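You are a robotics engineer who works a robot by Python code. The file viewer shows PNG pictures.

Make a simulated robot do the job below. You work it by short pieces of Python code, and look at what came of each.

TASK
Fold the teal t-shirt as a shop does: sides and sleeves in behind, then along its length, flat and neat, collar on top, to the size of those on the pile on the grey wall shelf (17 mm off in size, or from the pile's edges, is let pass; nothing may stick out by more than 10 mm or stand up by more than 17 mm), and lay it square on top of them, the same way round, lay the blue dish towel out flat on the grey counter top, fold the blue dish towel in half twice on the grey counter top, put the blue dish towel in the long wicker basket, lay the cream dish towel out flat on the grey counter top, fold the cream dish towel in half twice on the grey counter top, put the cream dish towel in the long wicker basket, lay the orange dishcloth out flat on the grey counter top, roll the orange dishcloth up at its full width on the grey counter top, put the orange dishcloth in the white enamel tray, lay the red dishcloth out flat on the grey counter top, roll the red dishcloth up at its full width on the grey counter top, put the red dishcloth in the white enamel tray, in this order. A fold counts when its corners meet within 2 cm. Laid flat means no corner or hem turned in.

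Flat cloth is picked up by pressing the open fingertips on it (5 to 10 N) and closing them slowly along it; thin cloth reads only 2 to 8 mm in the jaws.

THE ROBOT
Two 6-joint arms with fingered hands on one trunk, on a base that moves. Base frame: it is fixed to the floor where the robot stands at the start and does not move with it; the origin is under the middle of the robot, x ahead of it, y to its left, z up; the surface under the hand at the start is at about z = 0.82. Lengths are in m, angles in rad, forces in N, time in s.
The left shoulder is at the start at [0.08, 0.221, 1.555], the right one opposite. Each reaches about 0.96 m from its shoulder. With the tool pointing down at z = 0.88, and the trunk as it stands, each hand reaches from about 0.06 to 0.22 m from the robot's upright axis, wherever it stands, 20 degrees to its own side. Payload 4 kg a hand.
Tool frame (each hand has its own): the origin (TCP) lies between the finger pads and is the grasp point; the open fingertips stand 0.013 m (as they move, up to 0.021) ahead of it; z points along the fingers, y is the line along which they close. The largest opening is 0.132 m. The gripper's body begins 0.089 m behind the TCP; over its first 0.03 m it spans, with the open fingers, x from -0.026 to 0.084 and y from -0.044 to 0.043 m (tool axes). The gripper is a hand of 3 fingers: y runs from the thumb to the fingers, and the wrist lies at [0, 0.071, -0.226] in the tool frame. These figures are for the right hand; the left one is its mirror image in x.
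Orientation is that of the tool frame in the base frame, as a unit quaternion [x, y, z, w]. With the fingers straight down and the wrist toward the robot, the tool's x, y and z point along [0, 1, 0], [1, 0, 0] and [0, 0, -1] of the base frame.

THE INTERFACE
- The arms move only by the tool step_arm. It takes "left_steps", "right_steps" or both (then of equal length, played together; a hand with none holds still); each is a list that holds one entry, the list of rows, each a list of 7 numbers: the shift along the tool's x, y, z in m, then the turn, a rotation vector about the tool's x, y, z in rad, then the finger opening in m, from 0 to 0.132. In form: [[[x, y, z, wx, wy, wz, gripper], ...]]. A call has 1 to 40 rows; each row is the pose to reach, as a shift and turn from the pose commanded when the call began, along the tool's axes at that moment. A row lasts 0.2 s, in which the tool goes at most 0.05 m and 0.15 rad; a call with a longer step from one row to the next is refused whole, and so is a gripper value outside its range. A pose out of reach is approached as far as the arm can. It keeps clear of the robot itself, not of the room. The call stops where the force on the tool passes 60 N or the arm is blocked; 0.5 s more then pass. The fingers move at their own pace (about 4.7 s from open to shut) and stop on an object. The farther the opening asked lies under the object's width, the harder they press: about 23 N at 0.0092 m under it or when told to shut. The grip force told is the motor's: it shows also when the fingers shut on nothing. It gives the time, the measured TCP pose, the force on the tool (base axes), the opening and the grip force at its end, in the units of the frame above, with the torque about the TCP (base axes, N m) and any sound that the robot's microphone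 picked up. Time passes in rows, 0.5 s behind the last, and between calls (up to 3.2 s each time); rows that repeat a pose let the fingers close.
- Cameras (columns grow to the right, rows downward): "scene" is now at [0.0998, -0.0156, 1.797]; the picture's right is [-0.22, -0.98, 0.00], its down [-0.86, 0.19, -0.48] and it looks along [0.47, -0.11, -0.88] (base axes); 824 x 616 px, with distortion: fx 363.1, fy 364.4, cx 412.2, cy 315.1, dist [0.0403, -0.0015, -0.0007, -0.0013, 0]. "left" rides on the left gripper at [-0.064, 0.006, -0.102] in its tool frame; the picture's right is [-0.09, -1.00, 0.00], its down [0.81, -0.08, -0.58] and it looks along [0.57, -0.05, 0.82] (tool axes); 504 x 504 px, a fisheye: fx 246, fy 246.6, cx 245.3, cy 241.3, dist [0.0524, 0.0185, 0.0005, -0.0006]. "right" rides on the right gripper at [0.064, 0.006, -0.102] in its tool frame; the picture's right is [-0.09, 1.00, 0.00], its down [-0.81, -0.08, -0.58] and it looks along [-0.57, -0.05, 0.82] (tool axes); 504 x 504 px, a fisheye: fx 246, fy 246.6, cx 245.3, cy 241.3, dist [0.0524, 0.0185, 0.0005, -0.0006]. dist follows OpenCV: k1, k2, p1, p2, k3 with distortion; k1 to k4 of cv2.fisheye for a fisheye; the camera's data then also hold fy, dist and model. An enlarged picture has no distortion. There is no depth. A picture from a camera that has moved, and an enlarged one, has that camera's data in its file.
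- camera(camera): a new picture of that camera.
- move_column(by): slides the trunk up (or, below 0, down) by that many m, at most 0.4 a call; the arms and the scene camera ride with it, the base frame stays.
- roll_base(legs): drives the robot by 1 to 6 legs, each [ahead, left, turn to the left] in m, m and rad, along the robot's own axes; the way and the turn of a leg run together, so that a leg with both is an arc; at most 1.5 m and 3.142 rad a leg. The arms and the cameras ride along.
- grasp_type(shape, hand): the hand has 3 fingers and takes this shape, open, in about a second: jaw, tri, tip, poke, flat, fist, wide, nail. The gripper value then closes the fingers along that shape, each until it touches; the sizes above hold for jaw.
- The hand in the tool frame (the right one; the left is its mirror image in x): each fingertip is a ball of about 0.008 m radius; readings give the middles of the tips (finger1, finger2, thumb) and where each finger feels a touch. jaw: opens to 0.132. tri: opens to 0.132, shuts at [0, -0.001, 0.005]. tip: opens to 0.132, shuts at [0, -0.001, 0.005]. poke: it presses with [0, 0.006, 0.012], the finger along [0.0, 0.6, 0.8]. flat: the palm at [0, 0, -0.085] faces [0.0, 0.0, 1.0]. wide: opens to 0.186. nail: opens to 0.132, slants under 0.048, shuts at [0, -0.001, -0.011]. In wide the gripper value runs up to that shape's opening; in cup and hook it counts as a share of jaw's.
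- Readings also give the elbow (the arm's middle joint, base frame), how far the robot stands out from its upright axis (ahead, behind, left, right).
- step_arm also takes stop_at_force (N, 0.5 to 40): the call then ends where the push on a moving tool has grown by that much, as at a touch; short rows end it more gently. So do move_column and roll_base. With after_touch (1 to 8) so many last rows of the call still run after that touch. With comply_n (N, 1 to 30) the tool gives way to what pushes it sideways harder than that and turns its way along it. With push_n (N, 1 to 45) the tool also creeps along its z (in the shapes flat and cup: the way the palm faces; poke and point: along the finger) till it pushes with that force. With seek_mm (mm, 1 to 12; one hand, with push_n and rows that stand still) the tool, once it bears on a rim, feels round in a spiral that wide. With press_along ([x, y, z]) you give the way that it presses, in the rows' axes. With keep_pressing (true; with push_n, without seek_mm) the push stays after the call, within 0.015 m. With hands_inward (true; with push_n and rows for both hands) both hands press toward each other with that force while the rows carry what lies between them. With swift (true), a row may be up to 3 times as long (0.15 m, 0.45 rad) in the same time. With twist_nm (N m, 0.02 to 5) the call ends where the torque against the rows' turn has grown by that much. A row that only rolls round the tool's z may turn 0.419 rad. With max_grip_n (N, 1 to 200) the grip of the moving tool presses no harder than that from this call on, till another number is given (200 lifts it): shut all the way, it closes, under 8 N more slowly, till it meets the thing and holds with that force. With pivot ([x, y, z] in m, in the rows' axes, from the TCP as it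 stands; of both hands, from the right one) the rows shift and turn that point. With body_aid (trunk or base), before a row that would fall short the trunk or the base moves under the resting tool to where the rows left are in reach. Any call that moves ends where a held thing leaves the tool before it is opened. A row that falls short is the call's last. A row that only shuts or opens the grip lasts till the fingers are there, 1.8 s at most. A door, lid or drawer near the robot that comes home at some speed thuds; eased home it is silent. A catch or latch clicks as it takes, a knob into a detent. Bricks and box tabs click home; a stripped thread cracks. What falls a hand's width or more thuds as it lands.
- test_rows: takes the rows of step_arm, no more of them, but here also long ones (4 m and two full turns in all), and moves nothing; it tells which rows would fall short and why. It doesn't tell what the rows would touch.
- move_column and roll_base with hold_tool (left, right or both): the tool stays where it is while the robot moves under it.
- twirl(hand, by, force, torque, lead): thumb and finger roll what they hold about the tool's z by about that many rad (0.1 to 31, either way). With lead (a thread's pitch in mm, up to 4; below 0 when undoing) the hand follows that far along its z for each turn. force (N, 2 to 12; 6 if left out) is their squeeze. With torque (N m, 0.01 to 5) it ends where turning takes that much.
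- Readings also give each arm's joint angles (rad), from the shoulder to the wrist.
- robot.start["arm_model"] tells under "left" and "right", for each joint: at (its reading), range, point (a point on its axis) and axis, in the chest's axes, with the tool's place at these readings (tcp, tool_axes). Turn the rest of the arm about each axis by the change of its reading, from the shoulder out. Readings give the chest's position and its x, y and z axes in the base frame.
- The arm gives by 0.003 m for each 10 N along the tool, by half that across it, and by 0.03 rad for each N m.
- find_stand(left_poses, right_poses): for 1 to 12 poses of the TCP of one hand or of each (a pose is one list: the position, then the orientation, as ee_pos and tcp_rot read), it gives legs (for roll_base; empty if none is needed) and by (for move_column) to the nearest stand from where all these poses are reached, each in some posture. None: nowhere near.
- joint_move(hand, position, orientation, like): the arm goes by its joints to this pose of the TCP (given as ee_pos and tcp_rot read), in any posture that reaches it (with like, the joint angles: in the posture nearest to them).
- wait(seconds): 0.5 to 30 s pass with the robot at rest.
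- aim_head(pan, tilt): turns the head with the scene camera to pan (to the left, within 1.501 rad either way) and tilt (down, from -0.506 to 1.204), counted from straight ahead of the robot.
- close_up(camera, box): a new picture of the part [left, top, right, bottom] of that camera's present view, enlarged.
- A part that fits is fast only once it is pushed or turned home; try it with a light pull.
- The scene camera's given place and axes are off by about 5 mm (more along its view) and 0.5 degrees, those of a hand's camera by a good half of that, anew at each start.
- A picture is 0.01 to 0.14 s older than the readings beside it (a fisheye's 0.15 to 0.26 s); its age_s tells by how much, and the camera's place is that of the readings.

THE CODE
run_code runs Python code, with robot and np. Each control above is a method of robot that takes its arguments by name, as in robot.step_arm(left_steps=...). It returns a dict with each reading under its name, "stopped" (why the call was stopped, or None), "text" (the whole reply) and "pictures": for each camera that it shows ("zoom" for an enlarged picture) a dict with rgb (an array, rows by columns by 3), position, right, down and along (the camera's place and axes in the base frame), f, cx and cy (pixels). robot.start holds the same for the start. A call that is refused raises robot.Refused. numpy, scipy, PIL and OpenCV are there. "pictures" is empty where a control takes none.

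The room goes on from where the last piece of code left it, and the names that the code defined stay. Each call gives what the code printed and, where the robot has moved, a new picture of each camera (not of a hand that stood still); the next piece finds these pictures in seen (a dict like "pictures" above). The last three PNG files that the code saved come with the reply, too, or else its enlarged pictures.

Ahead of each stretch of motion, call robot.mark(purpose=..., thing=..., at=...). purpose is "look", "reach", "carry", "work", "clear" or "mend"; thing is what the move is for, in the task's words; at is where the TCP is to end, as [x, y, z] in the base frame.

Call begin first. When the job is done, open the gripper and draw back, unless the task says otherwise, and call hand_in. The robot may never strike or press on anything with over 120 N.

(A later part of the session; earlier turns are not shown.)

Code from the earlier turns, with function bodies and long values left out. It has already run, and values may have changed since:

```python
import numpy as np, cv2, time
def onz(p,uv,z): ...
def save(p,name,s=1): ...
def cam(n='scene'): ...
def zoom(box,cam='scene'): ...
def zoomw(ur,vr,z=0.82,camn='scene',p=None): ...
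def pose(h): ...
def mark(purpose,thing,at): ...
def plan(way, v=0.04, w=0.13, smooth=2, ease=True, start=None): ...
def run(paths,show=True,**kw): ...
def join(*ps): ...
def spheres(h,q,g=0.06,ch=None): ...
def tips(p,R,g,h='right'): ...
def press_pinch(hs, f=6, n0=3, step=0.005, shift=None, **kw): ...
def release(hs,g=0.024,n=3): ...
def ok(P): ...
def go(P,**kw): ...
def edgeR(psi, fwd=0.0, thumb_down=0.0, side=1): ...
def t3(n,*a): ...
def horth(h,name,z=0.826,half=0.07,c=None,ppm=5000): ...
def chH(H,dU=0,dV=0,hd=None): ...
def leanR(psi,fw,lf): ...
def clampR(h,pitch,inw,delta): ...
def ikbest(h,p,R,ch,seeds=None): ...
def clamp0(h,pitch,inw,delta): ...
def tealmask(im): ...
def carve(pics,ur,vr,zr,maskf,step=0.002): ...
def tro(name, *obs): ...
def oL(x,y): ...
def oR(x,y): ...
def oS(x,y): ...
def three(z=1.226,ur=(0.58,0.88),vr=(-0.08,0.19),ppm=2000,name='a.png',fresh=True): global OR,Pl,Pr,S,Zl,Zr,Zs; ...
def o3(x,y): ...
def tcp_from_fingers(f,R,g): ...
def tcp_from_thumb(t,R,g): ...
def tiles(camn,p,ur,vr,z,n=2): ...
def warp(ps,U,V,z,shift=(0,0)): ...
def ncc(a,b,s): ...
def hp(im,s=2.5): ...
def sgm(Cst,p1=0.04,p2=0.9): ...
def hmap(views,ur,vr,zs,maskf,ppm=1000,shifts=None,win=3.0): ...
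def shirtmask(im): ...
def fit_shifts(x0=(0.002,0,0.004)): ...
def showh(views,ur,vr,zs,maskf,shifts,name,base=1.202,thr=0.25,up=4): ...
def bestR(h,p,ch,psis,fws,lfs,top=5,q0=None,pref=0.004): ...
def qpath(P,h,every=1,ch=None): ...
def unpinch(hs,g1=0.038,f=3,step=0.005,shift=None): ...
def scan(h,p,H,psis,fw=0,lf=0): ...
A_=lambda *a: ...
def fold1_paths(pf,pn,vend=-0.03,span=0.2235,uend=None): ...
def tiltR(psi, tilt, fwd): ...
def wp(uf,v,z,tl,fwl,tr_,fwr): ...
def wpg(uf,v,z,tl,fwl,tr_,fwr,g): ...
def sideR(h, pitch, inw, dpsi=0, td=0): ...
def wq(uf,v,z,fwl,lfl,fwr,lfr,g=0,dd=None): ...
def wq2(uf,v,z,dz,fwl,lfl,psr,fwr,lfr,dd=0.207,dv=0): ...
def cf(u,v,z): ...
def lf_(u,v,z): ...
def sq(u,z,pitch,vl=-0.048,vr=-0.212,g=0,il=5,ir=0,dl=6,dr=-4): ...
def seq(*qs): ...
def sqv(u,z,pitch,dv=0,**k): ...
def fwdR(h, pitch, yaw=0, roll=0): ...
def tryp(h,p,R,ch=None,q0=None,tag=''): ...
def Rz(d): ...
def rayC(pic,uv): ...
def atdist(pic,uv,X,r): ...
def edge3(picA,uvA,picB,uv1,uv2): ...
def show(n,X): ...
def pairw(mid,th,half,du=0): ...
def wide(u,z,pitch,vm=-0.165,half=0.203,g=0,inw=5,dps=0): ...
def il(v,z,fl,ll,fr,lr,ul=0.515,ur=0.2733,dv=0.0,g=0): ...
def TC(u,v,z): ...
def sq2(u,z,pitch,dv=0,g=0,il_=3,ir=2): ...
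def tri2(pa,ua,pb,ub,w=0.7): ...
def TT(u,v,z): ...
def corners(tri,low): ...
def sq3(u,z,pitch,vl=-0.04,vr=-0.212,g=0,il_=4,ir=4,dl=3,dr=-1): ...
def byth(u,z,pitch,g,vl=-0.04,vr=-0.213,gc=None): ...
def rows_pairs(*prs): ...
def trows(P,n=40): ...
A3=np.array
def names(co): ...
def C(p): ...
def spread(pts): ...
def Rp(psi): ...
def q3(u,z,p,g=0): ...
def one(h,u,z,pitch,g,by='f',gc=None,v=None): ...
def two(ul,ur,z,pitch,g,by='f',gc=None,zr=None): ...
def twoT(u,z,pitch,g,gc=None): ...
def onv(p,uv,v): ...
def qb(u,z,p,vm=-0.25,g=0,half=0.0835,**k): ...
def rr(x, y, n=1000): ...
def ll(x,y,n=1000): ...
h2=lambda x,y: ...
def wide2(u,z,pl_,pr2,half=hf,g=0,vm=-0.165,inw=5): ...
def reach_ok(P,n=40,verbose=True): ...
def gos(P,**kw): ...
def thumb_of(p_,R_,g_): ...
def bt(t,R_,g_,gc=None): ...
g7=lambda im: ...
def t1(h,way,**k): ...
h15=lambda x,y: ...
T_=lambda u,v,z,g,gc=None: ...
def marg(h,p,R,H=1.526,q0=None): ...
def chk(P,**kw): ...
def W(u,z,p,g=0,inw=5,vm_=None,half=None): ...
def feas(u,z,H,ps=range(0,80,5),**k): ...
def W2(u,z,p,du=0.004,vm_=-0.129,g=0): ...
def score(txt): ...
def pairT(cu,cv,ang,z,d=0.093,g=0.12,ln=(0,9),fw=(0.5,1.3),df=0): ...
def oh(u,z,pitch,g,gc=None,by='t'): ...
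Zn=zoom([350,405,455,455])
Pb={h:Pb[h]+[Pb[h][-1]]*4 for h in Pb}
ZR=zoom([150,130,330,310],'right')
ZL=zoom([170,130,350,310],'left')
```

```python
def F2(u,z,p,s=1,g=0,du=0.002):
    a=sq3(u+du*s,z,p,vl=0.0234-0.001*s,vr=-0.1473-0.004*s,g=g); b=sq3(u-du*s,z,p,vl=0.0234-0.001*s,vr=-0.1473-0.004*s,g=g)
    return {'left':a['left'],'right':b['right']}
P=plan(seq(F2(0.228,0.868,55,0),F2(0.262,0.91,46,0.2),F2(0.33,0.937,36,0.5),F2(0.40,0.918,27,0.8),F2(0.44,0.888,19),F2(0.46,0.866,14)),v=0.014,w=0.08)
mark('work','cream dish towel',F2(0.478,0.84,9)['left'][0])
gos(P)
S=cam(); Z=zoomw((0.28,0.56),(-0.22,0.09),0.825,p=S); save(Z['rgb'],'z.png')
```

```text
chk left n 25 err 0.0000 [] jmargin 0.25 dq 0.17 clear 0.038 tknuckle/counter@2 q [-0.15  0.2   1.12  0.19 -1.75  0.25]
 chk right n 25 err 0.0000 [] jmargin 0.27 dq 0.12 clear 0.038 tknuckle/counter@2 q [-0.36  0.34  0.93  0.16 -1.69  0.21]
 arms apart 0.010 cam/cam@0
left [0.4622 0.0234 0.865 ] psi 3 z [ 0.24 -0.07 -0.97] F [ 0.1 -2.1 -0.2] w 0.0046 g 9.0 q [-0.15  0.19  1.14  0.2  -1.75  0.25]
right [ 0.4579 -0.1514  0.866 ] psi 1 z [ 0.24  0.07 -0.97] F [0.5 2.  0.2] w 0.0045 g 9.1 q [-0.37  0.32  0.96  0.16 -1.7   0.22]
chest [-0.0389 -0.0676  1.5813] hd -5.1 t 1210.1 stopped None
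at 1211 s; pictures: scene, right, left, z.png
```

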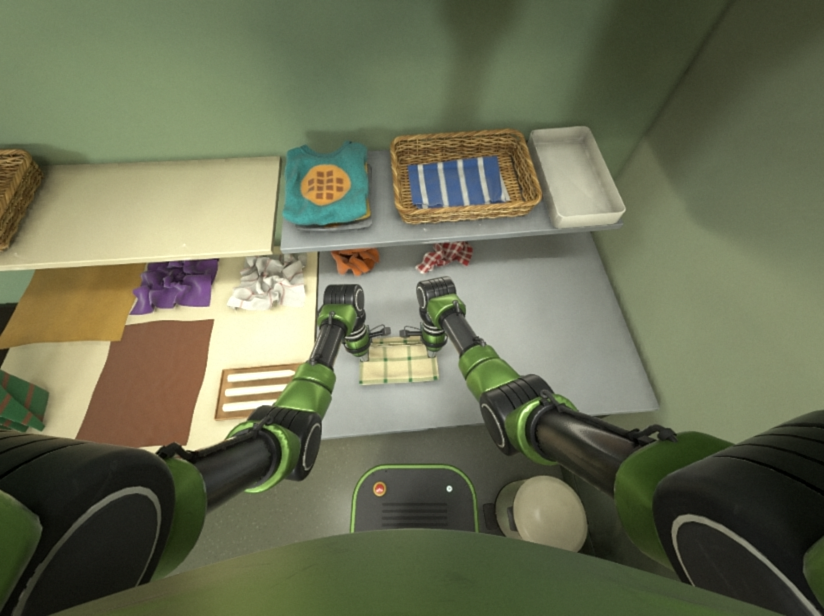

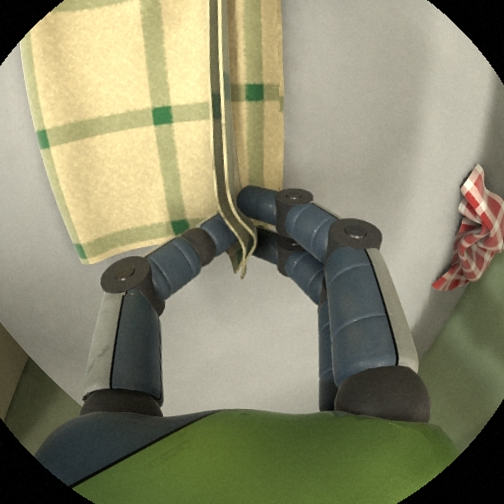

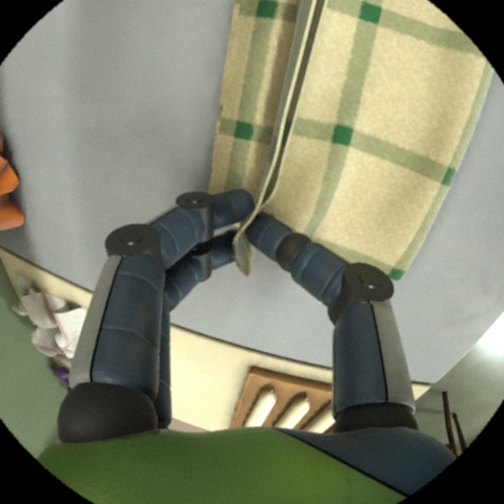

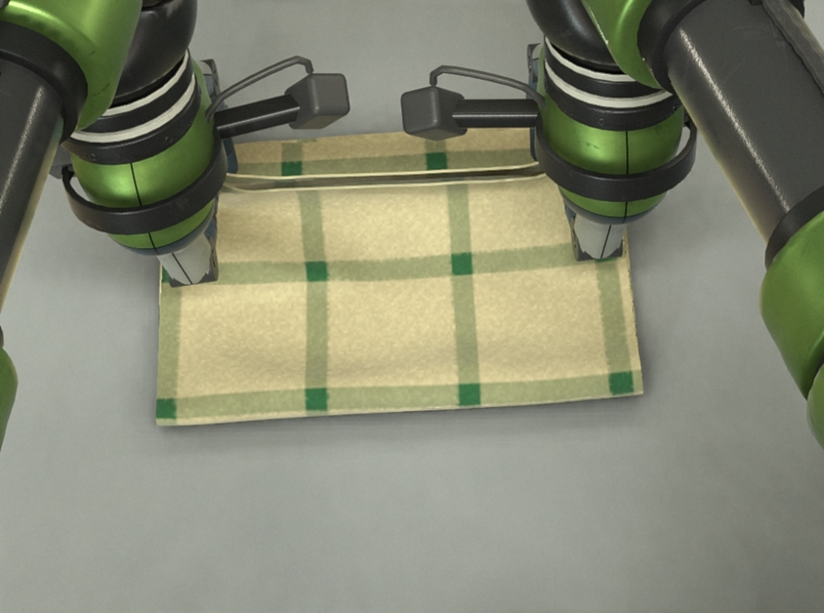

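```python
Rr=cam('right'); Lc=cam('left')
for nm,uv,uvh,c in [('R l1',(461,263),(163,115),Rr),('R l2',(469,394),(43,139),Rr),('L l1',(317,271),(343,134),Lc),('L l2',(316,399),(448,176),Lc)]:
    X,e=tri2(c,uvh,Z,uv); print(nm,np.round(X,4),round(e,4),np.round(onz(Z,uv,X[2]),4))
for uv in [(290,138),(435,131),(157,425),(400,411),(642,394)]: print(np.round(onz(Z,uv,0.823 if uv[1]<200 else 0.833),4))
print(onz(Rr,(284,100),0.823),onz(Rr,(283,170),0.823),onz(Lc,(217,128),0.823),onz(Lc,(211,185),0.823))
print(onz(Rr,(254,92),0.826),onz(Lc,(243,130),0.826))
```

```text
R l1 [ 0.4262 -0.0961  0.8332] 0.0026 [ 0.4262 -0.0979  0.8332]
R l2 [ 0.3612 -0.0939  0.837 ] 0.0032 [ 0.3611 -0.0961  0.837 ]
L l1 [ 0.4265 -0.0295  0.8378] 0.0009 [ 0.4265 -0.0301  0.8378]
L l2 [ 0.3641 -0.0258  0.84  ] 0.0009 [ 0.3641 -0.0264  0.84  ]
[ 0.5022 -0.02    0.823 ]
[ 0.4997 -0.0912  0.823 ]
[0.3605 0.0469 0.833 ]
[ 0.3572 -0.0641  0.833 ]
[ 0.3553 -0.1753  0.833 ]
[ 0.496  -0.0933  0.823 ] [ 0.4942 -0.1373  0.823 ] [ 0.4971 -0.0178  0.823 ] [0.4971 0.0192 0.823 ]
[ 0.4769 -0.0881  0.826 ] [ 0.4803 -0.0193  0.826 ]
at 1211 s; pictures: none, as the robot has not moved
```

```python
Pf=plan(seq(F2(0.467,0.853,11,du=0.001),F2(0.471,0.8425,9,du=0.001)),v=0.007,w=0.05)
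WP={}
for h in ('left','right'):
    p,R,_=Pf[h][-1]; th=tips(p,R,0.0)[2]+R[:,1]*(-0.002)
    WP[h]=[(p,R,0),(p,R,0.012)]
    for g,pt in ((0.012,10),(0.022,12),(0.032,14),(0.04,15)):
        R_=F2(0,0,pt)[h][1]; WP[h]+=[bt(th,R_,g)]*2
P=join(Pf,WP)
gos(P)
S=cam(); Z=zoomw((0.28,0.56),(-0.22,0.09),0.825,p=S); save(Z['rgb'],'z.png')
```

```text
chk left n 16 err 0.0001 [] jmargin 0.26 dq 0.07 clear 0.027 tknuckle/counter@14 q [-0.14  0.29  0.94  0.18 -1.64  0.22]
 chk right n 16 err 0.0001 [] jmargin 0.31 dq 0.11 clear 0.027 tknuckle/counter@14 q [-0.35  0.47  0.66  0.15 -1.55  0.18]
 arms apart 0.014 cam/cam@5
left [0.489  0.0229 0.8481] psi 3 z [ 0.26 -0.07 -0.96] F [-0.  -0.8 -0.6] w 0.0395 g 0.1 q [-0.14  0.28  0.97  0.18 -1.65  0.22]
right [ 0.4869 -0.1507  0.8475] psi 1 z [ 0.26  0.07 -0.96] F [0.6 1.6 0.6] w 0.0398 g 0.0 q [-0.35  0.45  0.69  0.15 -1.56  0.18]
chest [-0.0382 -0.0676  1.5813] hd -5.1 t 1214.4 stopped None
at 1214 s; pictures: scene, right, left, z.png
```

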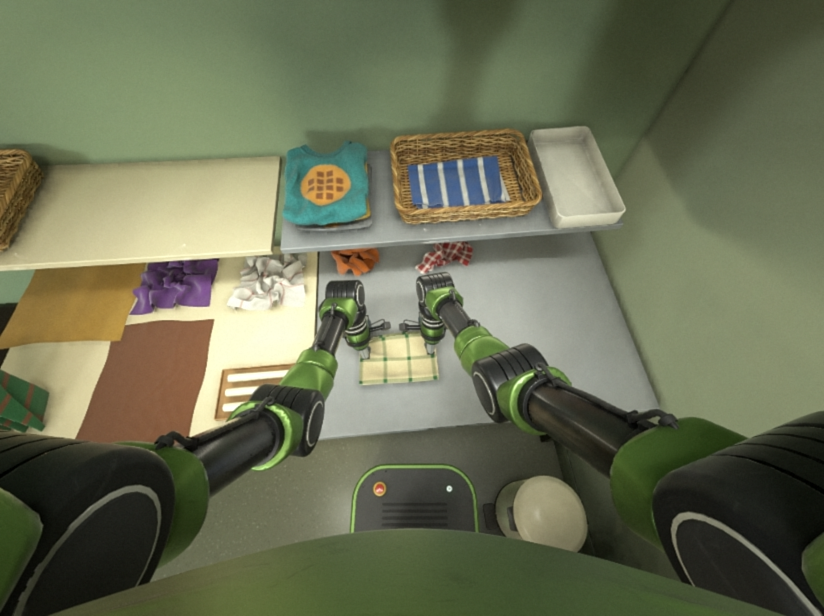

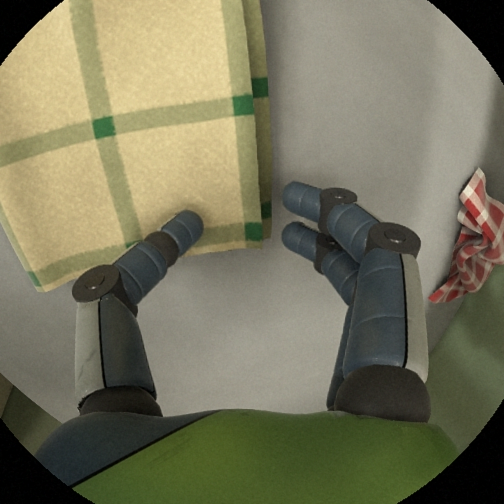

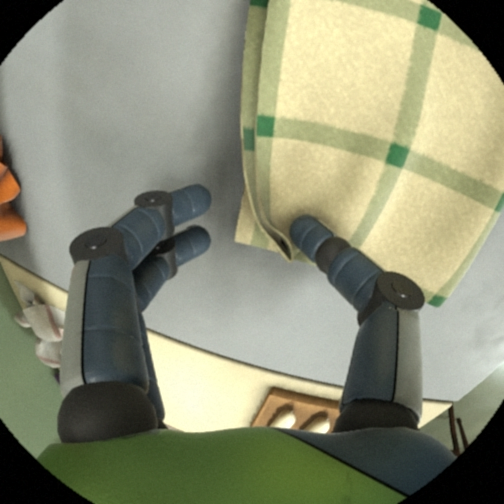

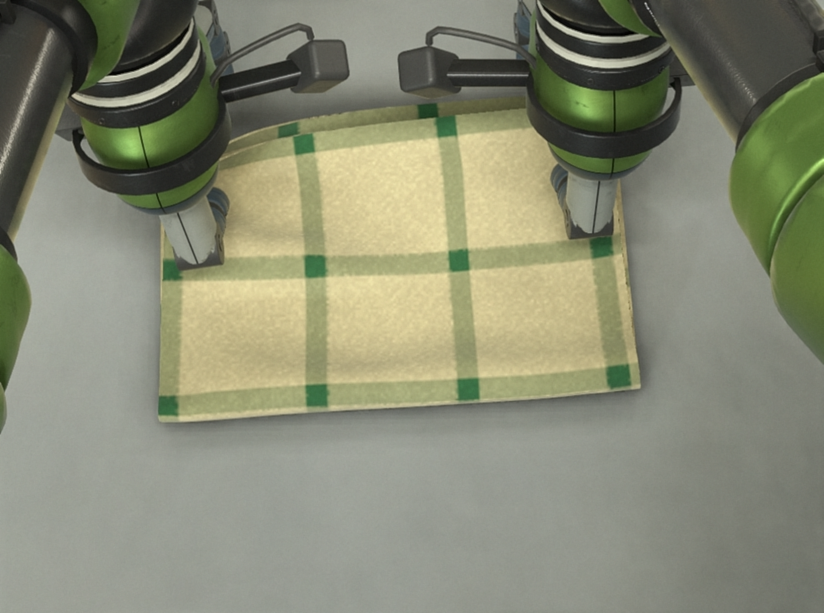

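```python
Rr=cam('right'); Lc=cam('left')
print(tri2(Rr,(242,105),Z,(446,126)),tri2(Rr,(260,87),Z,(428,109)))
print(onz(Rr,(263,247),0.834),onz(Rr,(271,232),0.83))
pl,Rl=pose('left'); th=tips(pl,Rl,0.04)[2]; print(th)
pr,Rr_=pose('right')
P=plan({'left':[bt(th+A3([0.008,0.003,0.003]),Rl,0.04),bt(th+A3([0.02,0.005,0.003]),Rl,0.04),bt(th+A3([0.031,0.006,0.001]),Rl,0.04)],'right':[(pr+A3([0,0,0.005]),Rr_,0.04),(pr+A3([-0.003,0,0.012]),Rr_,0.04),(pr+A3([-0.008,-0.003,0.018]),Rr_,0.04)]},v=0.005,w=0.05)
mark('work','cream dish towel',P['left'][-1][0])
gos(P)
Lc=cam('left'); ZL=zoom([200,150,360,310],'left'); save(ZL['rgb'],'zl.png')
Rr=cam('right'); ZR=zoom([180,140,340,300],'right'); save(ZR['rgb'],'zr.png')
```

```text
(array([ 0.4872, -0.095 ,  0.8549]), np.float64(0.0018430705396139248)) (array([ 0.4911, -0.0886,  0.8665]), np.float64(0.0007297214374141368))
[ 0.4985 -0.1726  0.834 ] [ 0.5051 -0.166   0.83  ]
[0.462  0.021  0.8368]
 chk left n 9 err 0.0001 [] jmargin 0.37 dq 0.03 clear 0.011 wrist/shelf@8 q [-0.11  0.4   0.78  0.17 -1.59  0.19]
 chk right n 9 err 0.0000 [] jmargin 0.35 dq 0.03 clear 0.027 tknuckle/counter@0 q [-0.35  0.39  0.85  0.15 -1.65  0.19]
 arms apart 0.014 cam/cam@0
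left [0.5199 0.0295 0.8491] psi 3 z [ 0.26 -0.07 -0.96] F [-0.2 -0.8 -0.6] w 0.0397 g 0.0 q [-0.11  0.38  0.81  0.18 -1.6   0.18]
right [ 0.4795 -0.1544  0.8654] psi 1 z [ 0.26  0.07 -0.96] F [ 0.8  0.7 -0.8] w 0.0398 g 0.1 q [-0.35  0.38  0.88  0.15 -1.66  0.2 ]
chest [-0.0378 -0.0676  1.5813] hd -5.1 t 1217.1 stopped None
at 1217 s; pictures: scene, right, left, zl.png, zr.png
```

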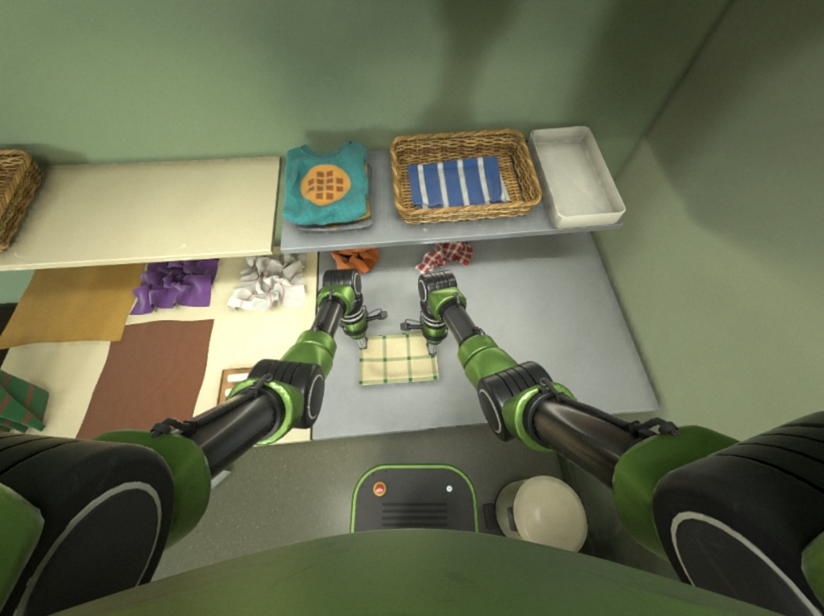

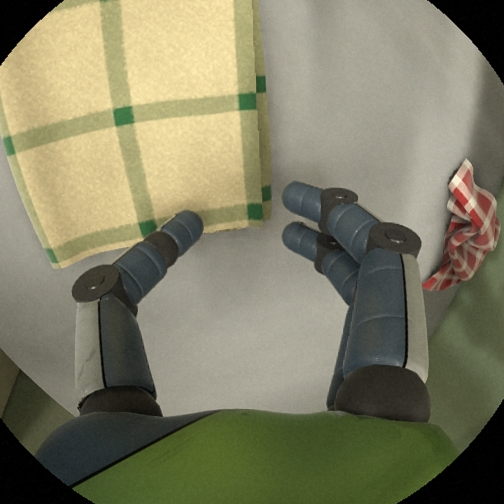

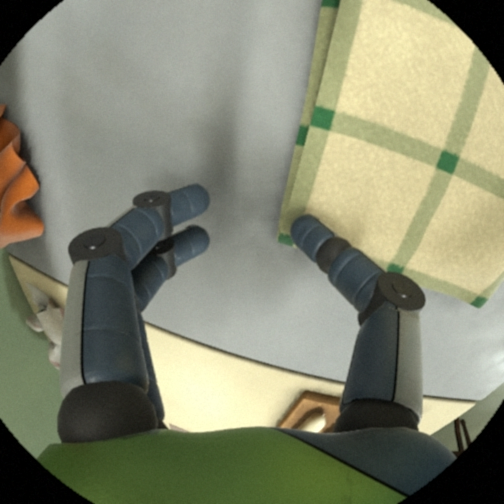

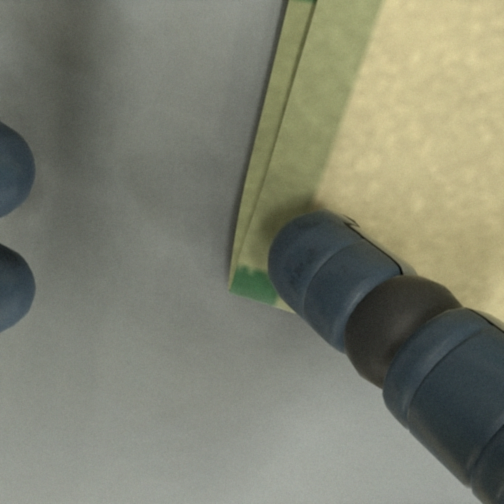

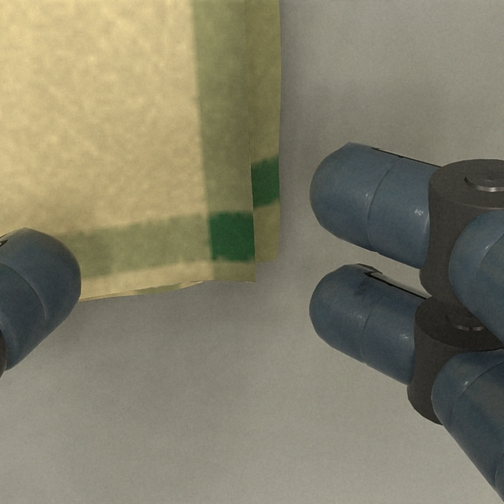

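```python
pl,Rl=pose('left'); pr,Rr_=pose('right')
def RP(u,v,psi,z,g=0.09,fw=0.5,inw=0): return (A3([u,v,z]),Rz(psi)@sideR('right',fw,inw),g)
Pa=plan({'left':[(pl+A3([-0.008,0.003,0.008]),Rl,0.04),(A3([0.47,0.06,0.875]),sideR('left',22,4),0.045),(A3([0.36,0.12,0.91]),sideR('left',38,6),0.055),(A3([0.26,0.13,0.92]),sideR('left',48,6),0.065)],
         'right':[(pr+A3([-0.006,0,0.003]),Rz(-5)@Rr_,0.045),RP(0.452,-0.14,-35,0.875,0.06,10),RP(0.43,-0.10,-85,0.875,0.08,4),RP(0.417,-0.064,-125,0.866)]},v=0.02,w=0.11)
print(chk(Pa))
Pb=plan({'right':[RP(u,v,ps,0.835) for u,v,ps in [(0.417,-0.064,-125),(0.405,-0.07,-95),(0.39,-0.08,-60),(0.37,-0.09,-20),(0.345,-0.095,15),(0.315,-0.10,42),(0.278,-0.10,55)]]},v=0.012,w=0.08,start={'right':Pa['right'][-1]})
Pb['left']=[Pa['left'][-1]]*len(Pb['right'])
print(chk(join(Pa,Pb)),reach_ok(join(Pa,Pb)))
```

```text
chk left n 23 err 0.0001 [] jmargin 0.32 dq 0.10 clear 0.011 wrist/shelf@0 q [ 0.18 -0.74  1.95  0.1  -1.09 -0.21]
 chk right n 23 err 0.0001 [] jmargin 0.34 dq 0.13 clear 0.034 wrist/shelf@0 q [-0.54  0.1   1.22  0.47 -0.76  2.38]
 arms apart 0.027 cam/cam@3

 chk left n 68 err 0.0001 [] jmargin 0.32 dq 0.10 clear 0.011 wrist/shelf@0 q [ 0.18 -0.74  1.95  0.1  -1.09 -0.21]
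 chk right n 68 err 0.0001 [] jmargin 0.12 dq 0.13 clear 0.030 tknuckle/counter@55 q [-0.79  0.12  1.11 -0.18 -1.89 -0.26]
 arms apart 0.027 cam/cam@3
 True
at 1217 s; pictures: scene
```

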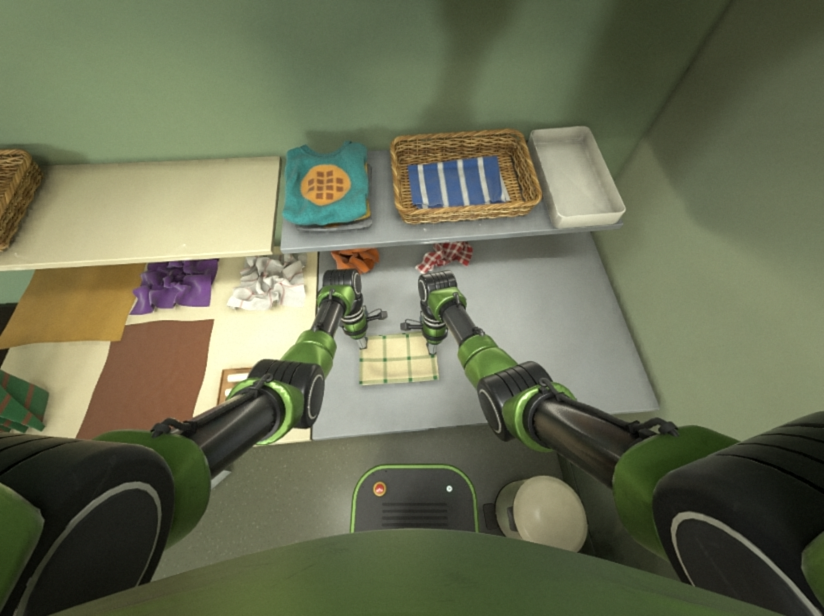

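```python
mark('reach','cream dish towel',RP(0.417,-0.064,-125,0.836)[0])
run(Pa)
S=cam(); Z=zoomw((0.32,0.54),(-0.21,0.08),0.825,p=S); save(Z['rgb'],'z.png')
Rr=cam('right'); Lc=cam('left')
ZL=zoomw((0.33,0.52),(-0.2,0.07),0.828,camn='left',p=Lc); save(ZL['rgb'],'zl.png')
```

```text
left [0.2592 0.1304 0.9211] psi -0 z [ 0.74 -0.11 -0.67] F [ 0.3 -0.5  0.2] w 0.0637 g 0.2 q [ 0.19 -0.74  1.96  0.1  -1.09 -0.22]
right [ 0.4164 -0.0634  0.867 ] psi -125 z [-0.01 -0.   -1.  ] F [0.6 0.9 0.2] w 0.0893 g 0.1 q [-0.54  0.1   1.23  0.48 -0.76  2.38]
chest [-0.0408 -0.0672  1.5813] hd -5.1 t 1222.4 stopped None
at 1222 s; pictures: scene, right, left, z.png, zl.png
```

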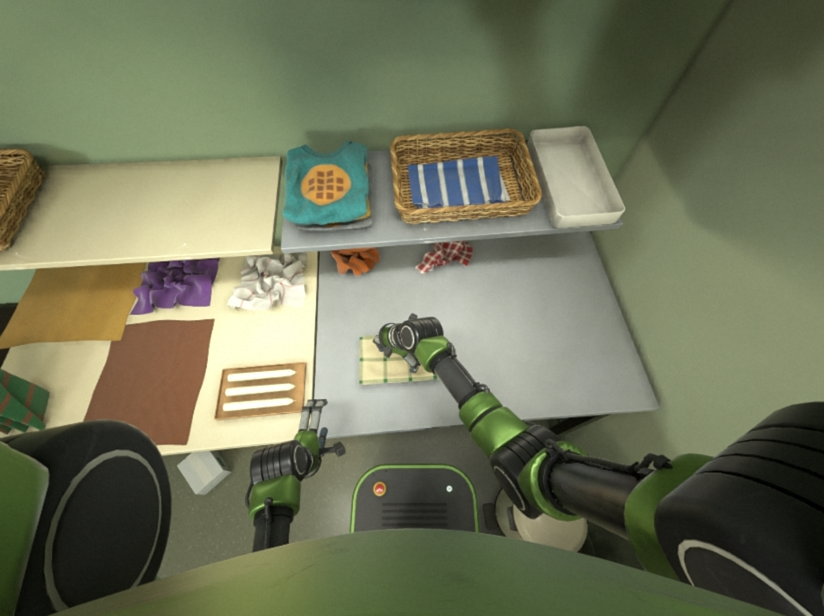

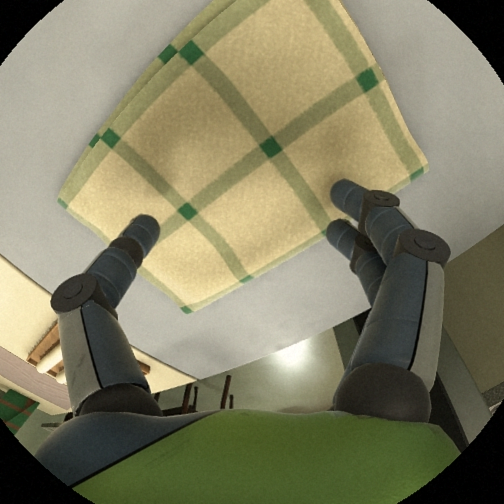

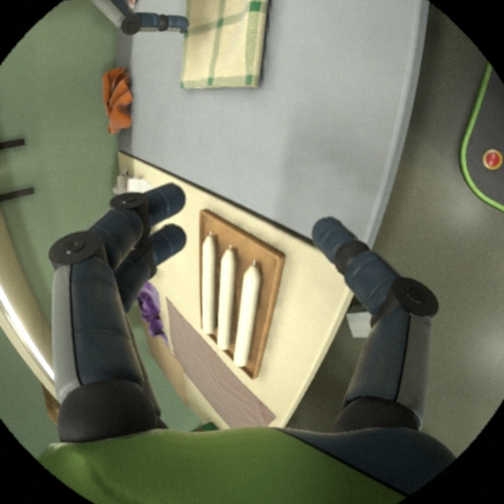

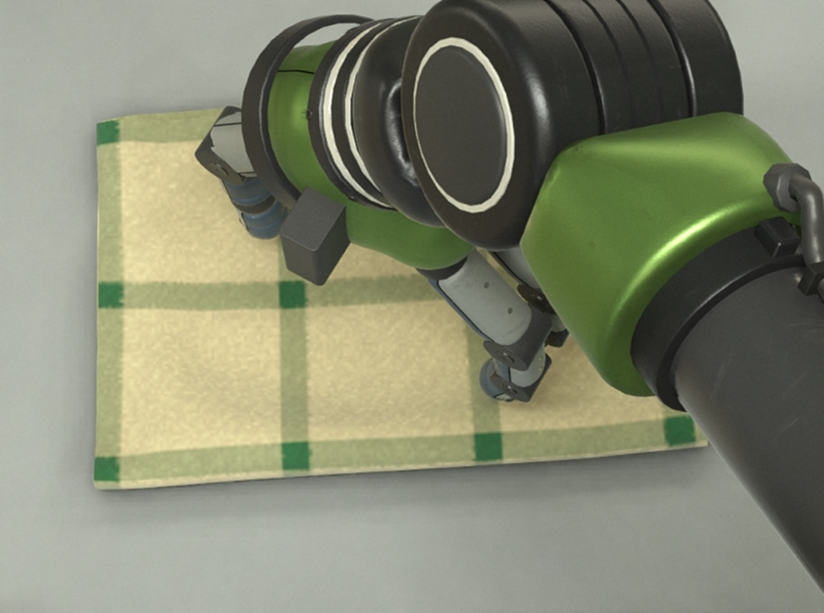

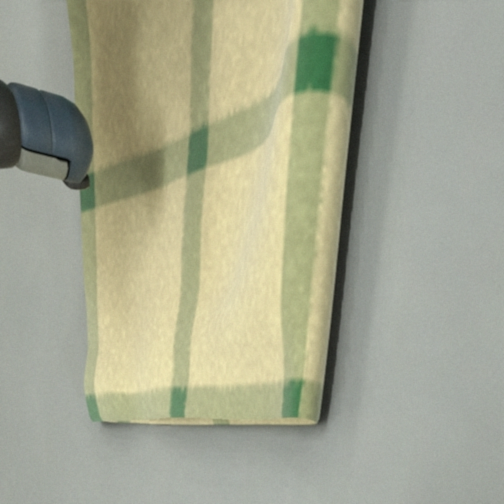

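```python
run(plan({'right':[RP(0.417,-0.064,-125,0.8385)]},v=0.009))
Pb=plan({'right':[RP(u,v,ps,0.8385) for u,v,ps in [(0.405,-0.07,-95),(0.39,-0.08,-60),(0.37,-0.09,-20),(0.345,-0.095,15),(0.315,-0.10,43),(0.276,-0.10,56)]]},v=0.014,w=0.105)
Pb={'right':[RP(0.417,-0.064,-125,0.8385)]*4+Pb['right']}
print(len(Pb['right']))
mark('carry','cream dish towel',Pb['right'][-1][0])
gos(Pb,push_n=3)
S=cam(); Z=zoomw((0.16,0.40),(-0.24,0.04),0.825,p=S); save(Z['rgb'],'z.png')
```

```text
left [0.259  0.1305 0.9209] psi -0 z [ 0.74 -0.11 -0.67] F [ 0.4 -0.3  0.4] w 0.0637 g 0.1 q [ 0.19 -0.74  1.96  0.1  -1.09 -0.22]
right [ 0.4171 -0.0637  0.8391] psi -125 z [-0.   -0.01 -1.  ] F [1.  1.4 1. ] w 0.0893 g 0.1 q [-0.54  0.14  1.09  0.53 -0.67  2.31]
chest [-0.0409 -0.0672  1.5813] hd -5.1 t 1224.0 stopped None
37
 chk right n 37 err 0.0000 [] jmargin 0.11 dq 0.13 clear 0.034 tknuckle/counter@26 q [-0.79  0.11  1.12 -0.18 -1.9  -0.28]
 arms apart 0.110 cam/cam@36
right hand would fall short: row 37 (row 37: joint 6 at its end (1 is at the shoulder); short by 0.003 m and 2.862 rad; another posture of the arm reaches the last pose; with body_aid the robot looks for a place from which the rows are in reach)
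right fingertips at the last pose, as now bent (base frame): [[0.297, 0.038, 0.833],
NOT RUN
at 1224 s; pictures: scene, right, z.png
```

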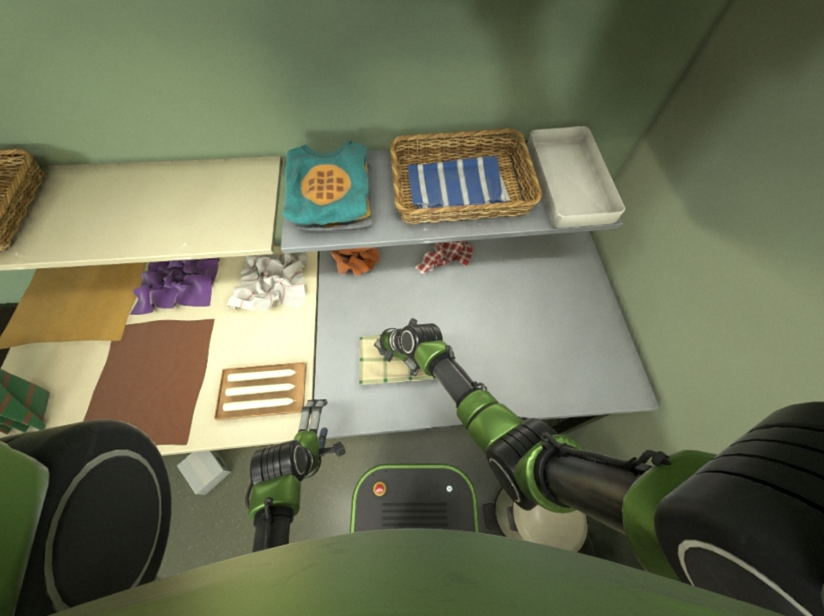

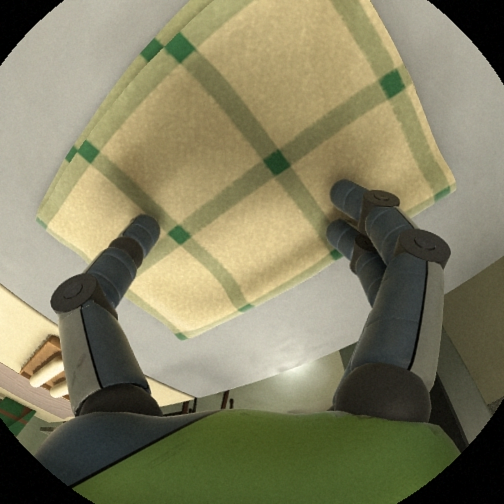

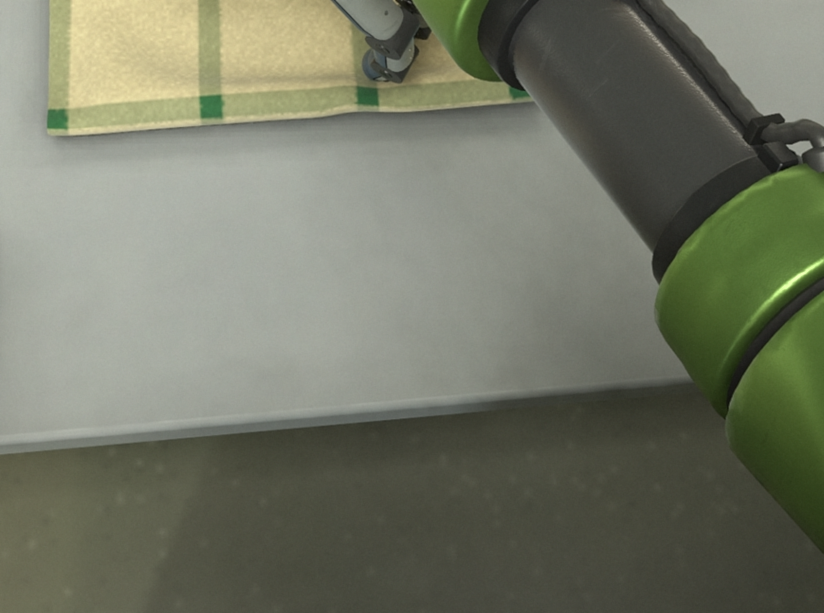

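```python
Pb=plan({'right':[RP(u,v,ps,0.8385) for u,v,ps in [(0.405,-0.07,-95),(0.39,-0.08,-60),(0.37,-0.09,-20),(0.345,-0.095,15),(0.315,-0.10,42),(0.276,-0.10,54.4)]]},v=0.014,w=0.105)
Pb={'right':[RP(0.417,-0.064,-125,0.8385)]*4+Pb['right']}
gos(Pb,push_n=3)
S=cam(); Z=zoomw((0.16,0.40),(-0.24,0.04),0.825,p=S); save(Z['rgb'],'z.png')
```

```text
chk right n 37 err 0.0000 [] jmargin 0.10 dq 0.13 clear 0.034 tknuckle/counter@26 q [-0.78  0.11  1.12 -0.17 -1.9  -0.26]
 arms apart 0.109 cam/cam@36
left [0.2587 0.1306 0.921 ] psi -0 z [ 0.74 -0.11 -0.67] F [ 0.2 -0.4  0.3] w 0.0637 g 0.0 q [ 0.19 -0.74  1.96  0.1  -1.09 -0.22]
right [ 0.2762 -0.1003  0.8366] psi 54 z [ 0.    0.01 -1.  ] F [2.2 1.2 3.4] w 0.0816 g 0.4 q [-0.79  0.11  1.12 -0.17 -1.9  -0.25]
chest [-0.0413 -0.0671  1.5813] hd -5.1 t 1231.9 stopped None
at 1232 s; pictures: scene, right, z.png
```

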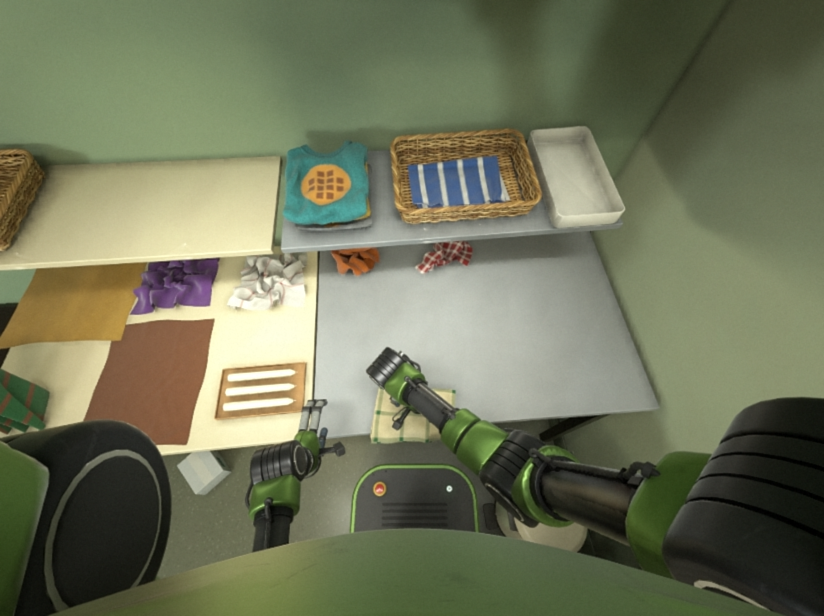

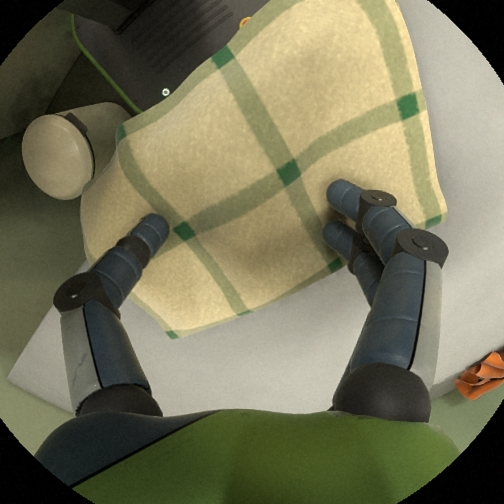

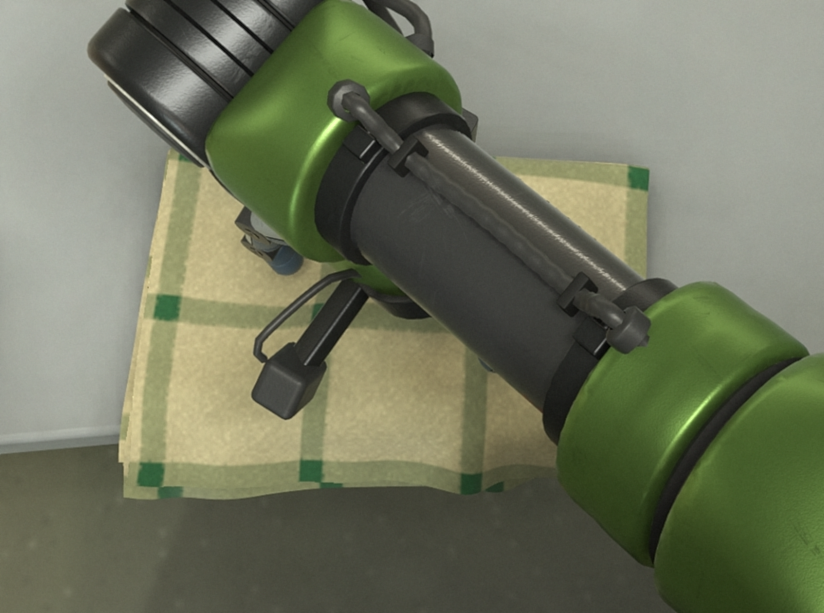

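```python
a=onz(Z,(167,307),0.83); b=onz(Z,(322,318),0.83); print(a,b,np.degrees(np.arctan2(a[0]-b[0],a[1]-b[1])))
a=onz(Z,(168,151),0.832); b=onz(Z,(649,167),0.832); print(a,b,np.degrees(np.arctan2(a[0]-b[0],a[1]-b[1])))
Rr=cam('right')
a=onz(Rr,(407,104),0.83); b=onz(Rr,(183,232),0.83); print(a,b,np.degrees(np.arctan2(a[0]-b[0],a[1]-b[1])))
print(onz(Rr,(446,216),0.83),onz(Rr,(170,338),0.83))
for ps in (58,61,63):
    print(chk({'right':[RP(0.279,-0.10,ps,0.8366)]}))
```

```text
[ 0.28  -0.002  0.83 ] [ 0.2694 -0.0683  0.83  ] 9.085664364155738
[ 0.3481 -0.0058  0.832 ] [ 0.3219 -0.2176  0.832 ] 7.0311389641240885
[ 0.2748 -0.0033  0.83  ] [ 0.2571 -0.1293  0.83  ] 7.959598169147006
[ 0.3501 -0.0042  0.83  ] [ 0.3156 -0.2181  0.83  ]
 chk right n 1 err 0.0000 [] jmargin 0.12 dq 0.06 clear 0.032 tknuckle/counter@0 q [-0.79  0.12  1.11 -0.21 -1.88 -0.31]
 arms apart 0.113 cam/cam@0

 chk right n 1 err 0.0000 [] jmargin 0.13 dq 0.11 clear 0.032 tknuckle/counter@0 q [-0.8   0.12  1.11 -0.23 -1.88 -0.35]
 arms apart 0.111 cam/wrist@0

 chk right n 1 err 0.0000 [] jmargin 0.14 dq 0.14 clear 0.032 tknuckle/counter@0 q [-0.8   0.11  1.11 -0.25 -1.87 -0.38]
 arms apart 0.109 cam/wrist@0
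at 1232 s; pictures: none, as the robot has not moved
```

```python
p,R=pose('right')
Pb={'right':[(p,R,0.09)]*2+[(p+A3([0.003*s,0,0]),Rz(8.5*s)@R,0.09) for s in (0.15,0.4,0.65,0.85,1,1)]}
gos(Pb,push_n=3)
Rr=cam('right')
save(Rr['rgb'],'r.png')
```

```text
chk right n 8 err 0.0001 [] jmargin 0.11 dq 0.03 clear 0.032 tknuckle/counter@4 q [-0.8   0.12  1.11 -0.25 -1.87 -0.38]
 arms apart 0.109 cam/wrist@6
left [0.2585 0.1306 0.921 ] psi -0 z [ 0.74 -0.11 -0.67] F [ 0.2 -0.4  0.3] w 0.0637 g 0.0 q [ 0.19 -0.74  1.96  0.1  -1.09 -0.22]
right [ 0.2787 -0.1002  0.8368] psi 63 z [ 0.    0.01 -1.  ] F [1.4 1.2 2.3] w 0.0813 g 0.9 q [-0.81  0.11  1.12 -0.25 -1.88 -0.37]
chest [-0.0416 -0.0671  1.5813] hd -5.1 t 1234.3 stopped None
at 1235 s; pictures: scene, right, r.png
```

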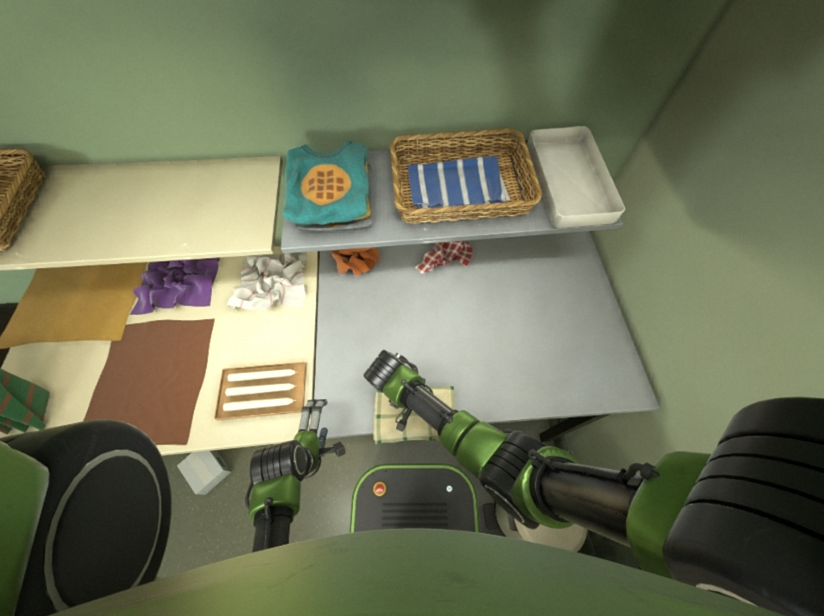

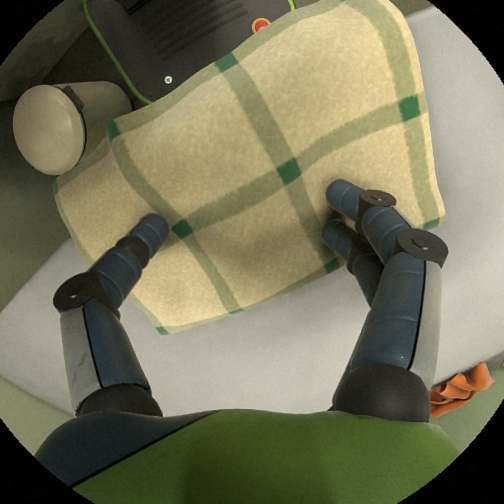

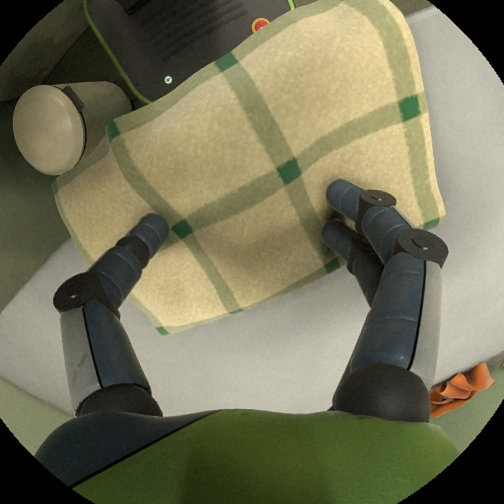

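```python
a=onz(Rr,(444,218),0.83); b=onz(Rr,(159,335),0.83); print(a,b)
VL,VR=-0.018,-0.186
p,R=pose('right'); pl,Rl=pose('left')
Q=oh(0.168,0.812,63,0.07)
Pa=plan({'right':[(p+A3([0,0,0.028]),R,0.088),(A3([0.25,-0.15,0.89]),Rz(35)@sideR('right',22,3),0.08),(A3([0.21,-0.19,0.885]),Rz(10)@sideR('right',48,4),0.072),Q['right']],
         'left':[(pl+A3([-0.005,-0.005,0]),Rl,0.065),(A3([0.235,0.09,0.91]),sideR('left',52,5),0.068),(A3([0.205,0.03,0.885]),sideR('left',58,4,2),0.07),Q['left']]},v=0.018,w=0.1)
mark('reach','cream dish towel',oh(0.215,0.825,63,0)['left'][0])
gos(Pa)
S=cam(); Z=zoomw((0.16,0.38),(-0.24,0.04),0.825,p=S); save(Z['rgb'],'z.png')
Rr=cam('right'); ZR=zoom([150,140,290,280],'right'); save(ZR['rgb'],'zr.png')
Lc=cam('left'); ZL=zoom([205,135,345,275],'left'); save(ZL['rgb'],'zl.png')
```

```text
[0.339  0.0041 0.83  ] [ 0.3277 -0.2165  0.83  ]
 chk right n 20 err 0.0001 [] jmargin 0.05 dq 0.41 clear 0.037 tknuckle/counter@0 q [-1.66 -0.56  1.53 -0.49 -0.98  1.78]
 chk left n 20 err 0.0001 [] jmargin 0.12 dq 0.22 clear 0.061 tknuckle/counter@9 q [-1.75 -0.44  1.47 -0.46 -1.1   2.04]
 arms apart 0.010 cam/cam@19
left [ 0.1862 -0.0167  0.8523] psi 6 z [ 0.89 -0.07 -0.45] F [-0.1 -0.1  0.7] w 0.0685 g 0.0 q [-1.76 -0.44  1.47 -0.47 -1.1   2.05]
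right [ 0.1847 -0.1857  0.8517] psi 2 z [ 0.89  0.07 -0.45] F [-0.4  1.  -0.7] w 0.0701 g 0.0 q [-1.69 -0.56  1.52 -0.49 -0.98  1.81]
chest [-0.0414 -0.0681  1.5813] hd -5.1 t 1239.9 stopped None
at 1240 s; pictures: scene, right, left, z.png, zr.png, zl.png
```

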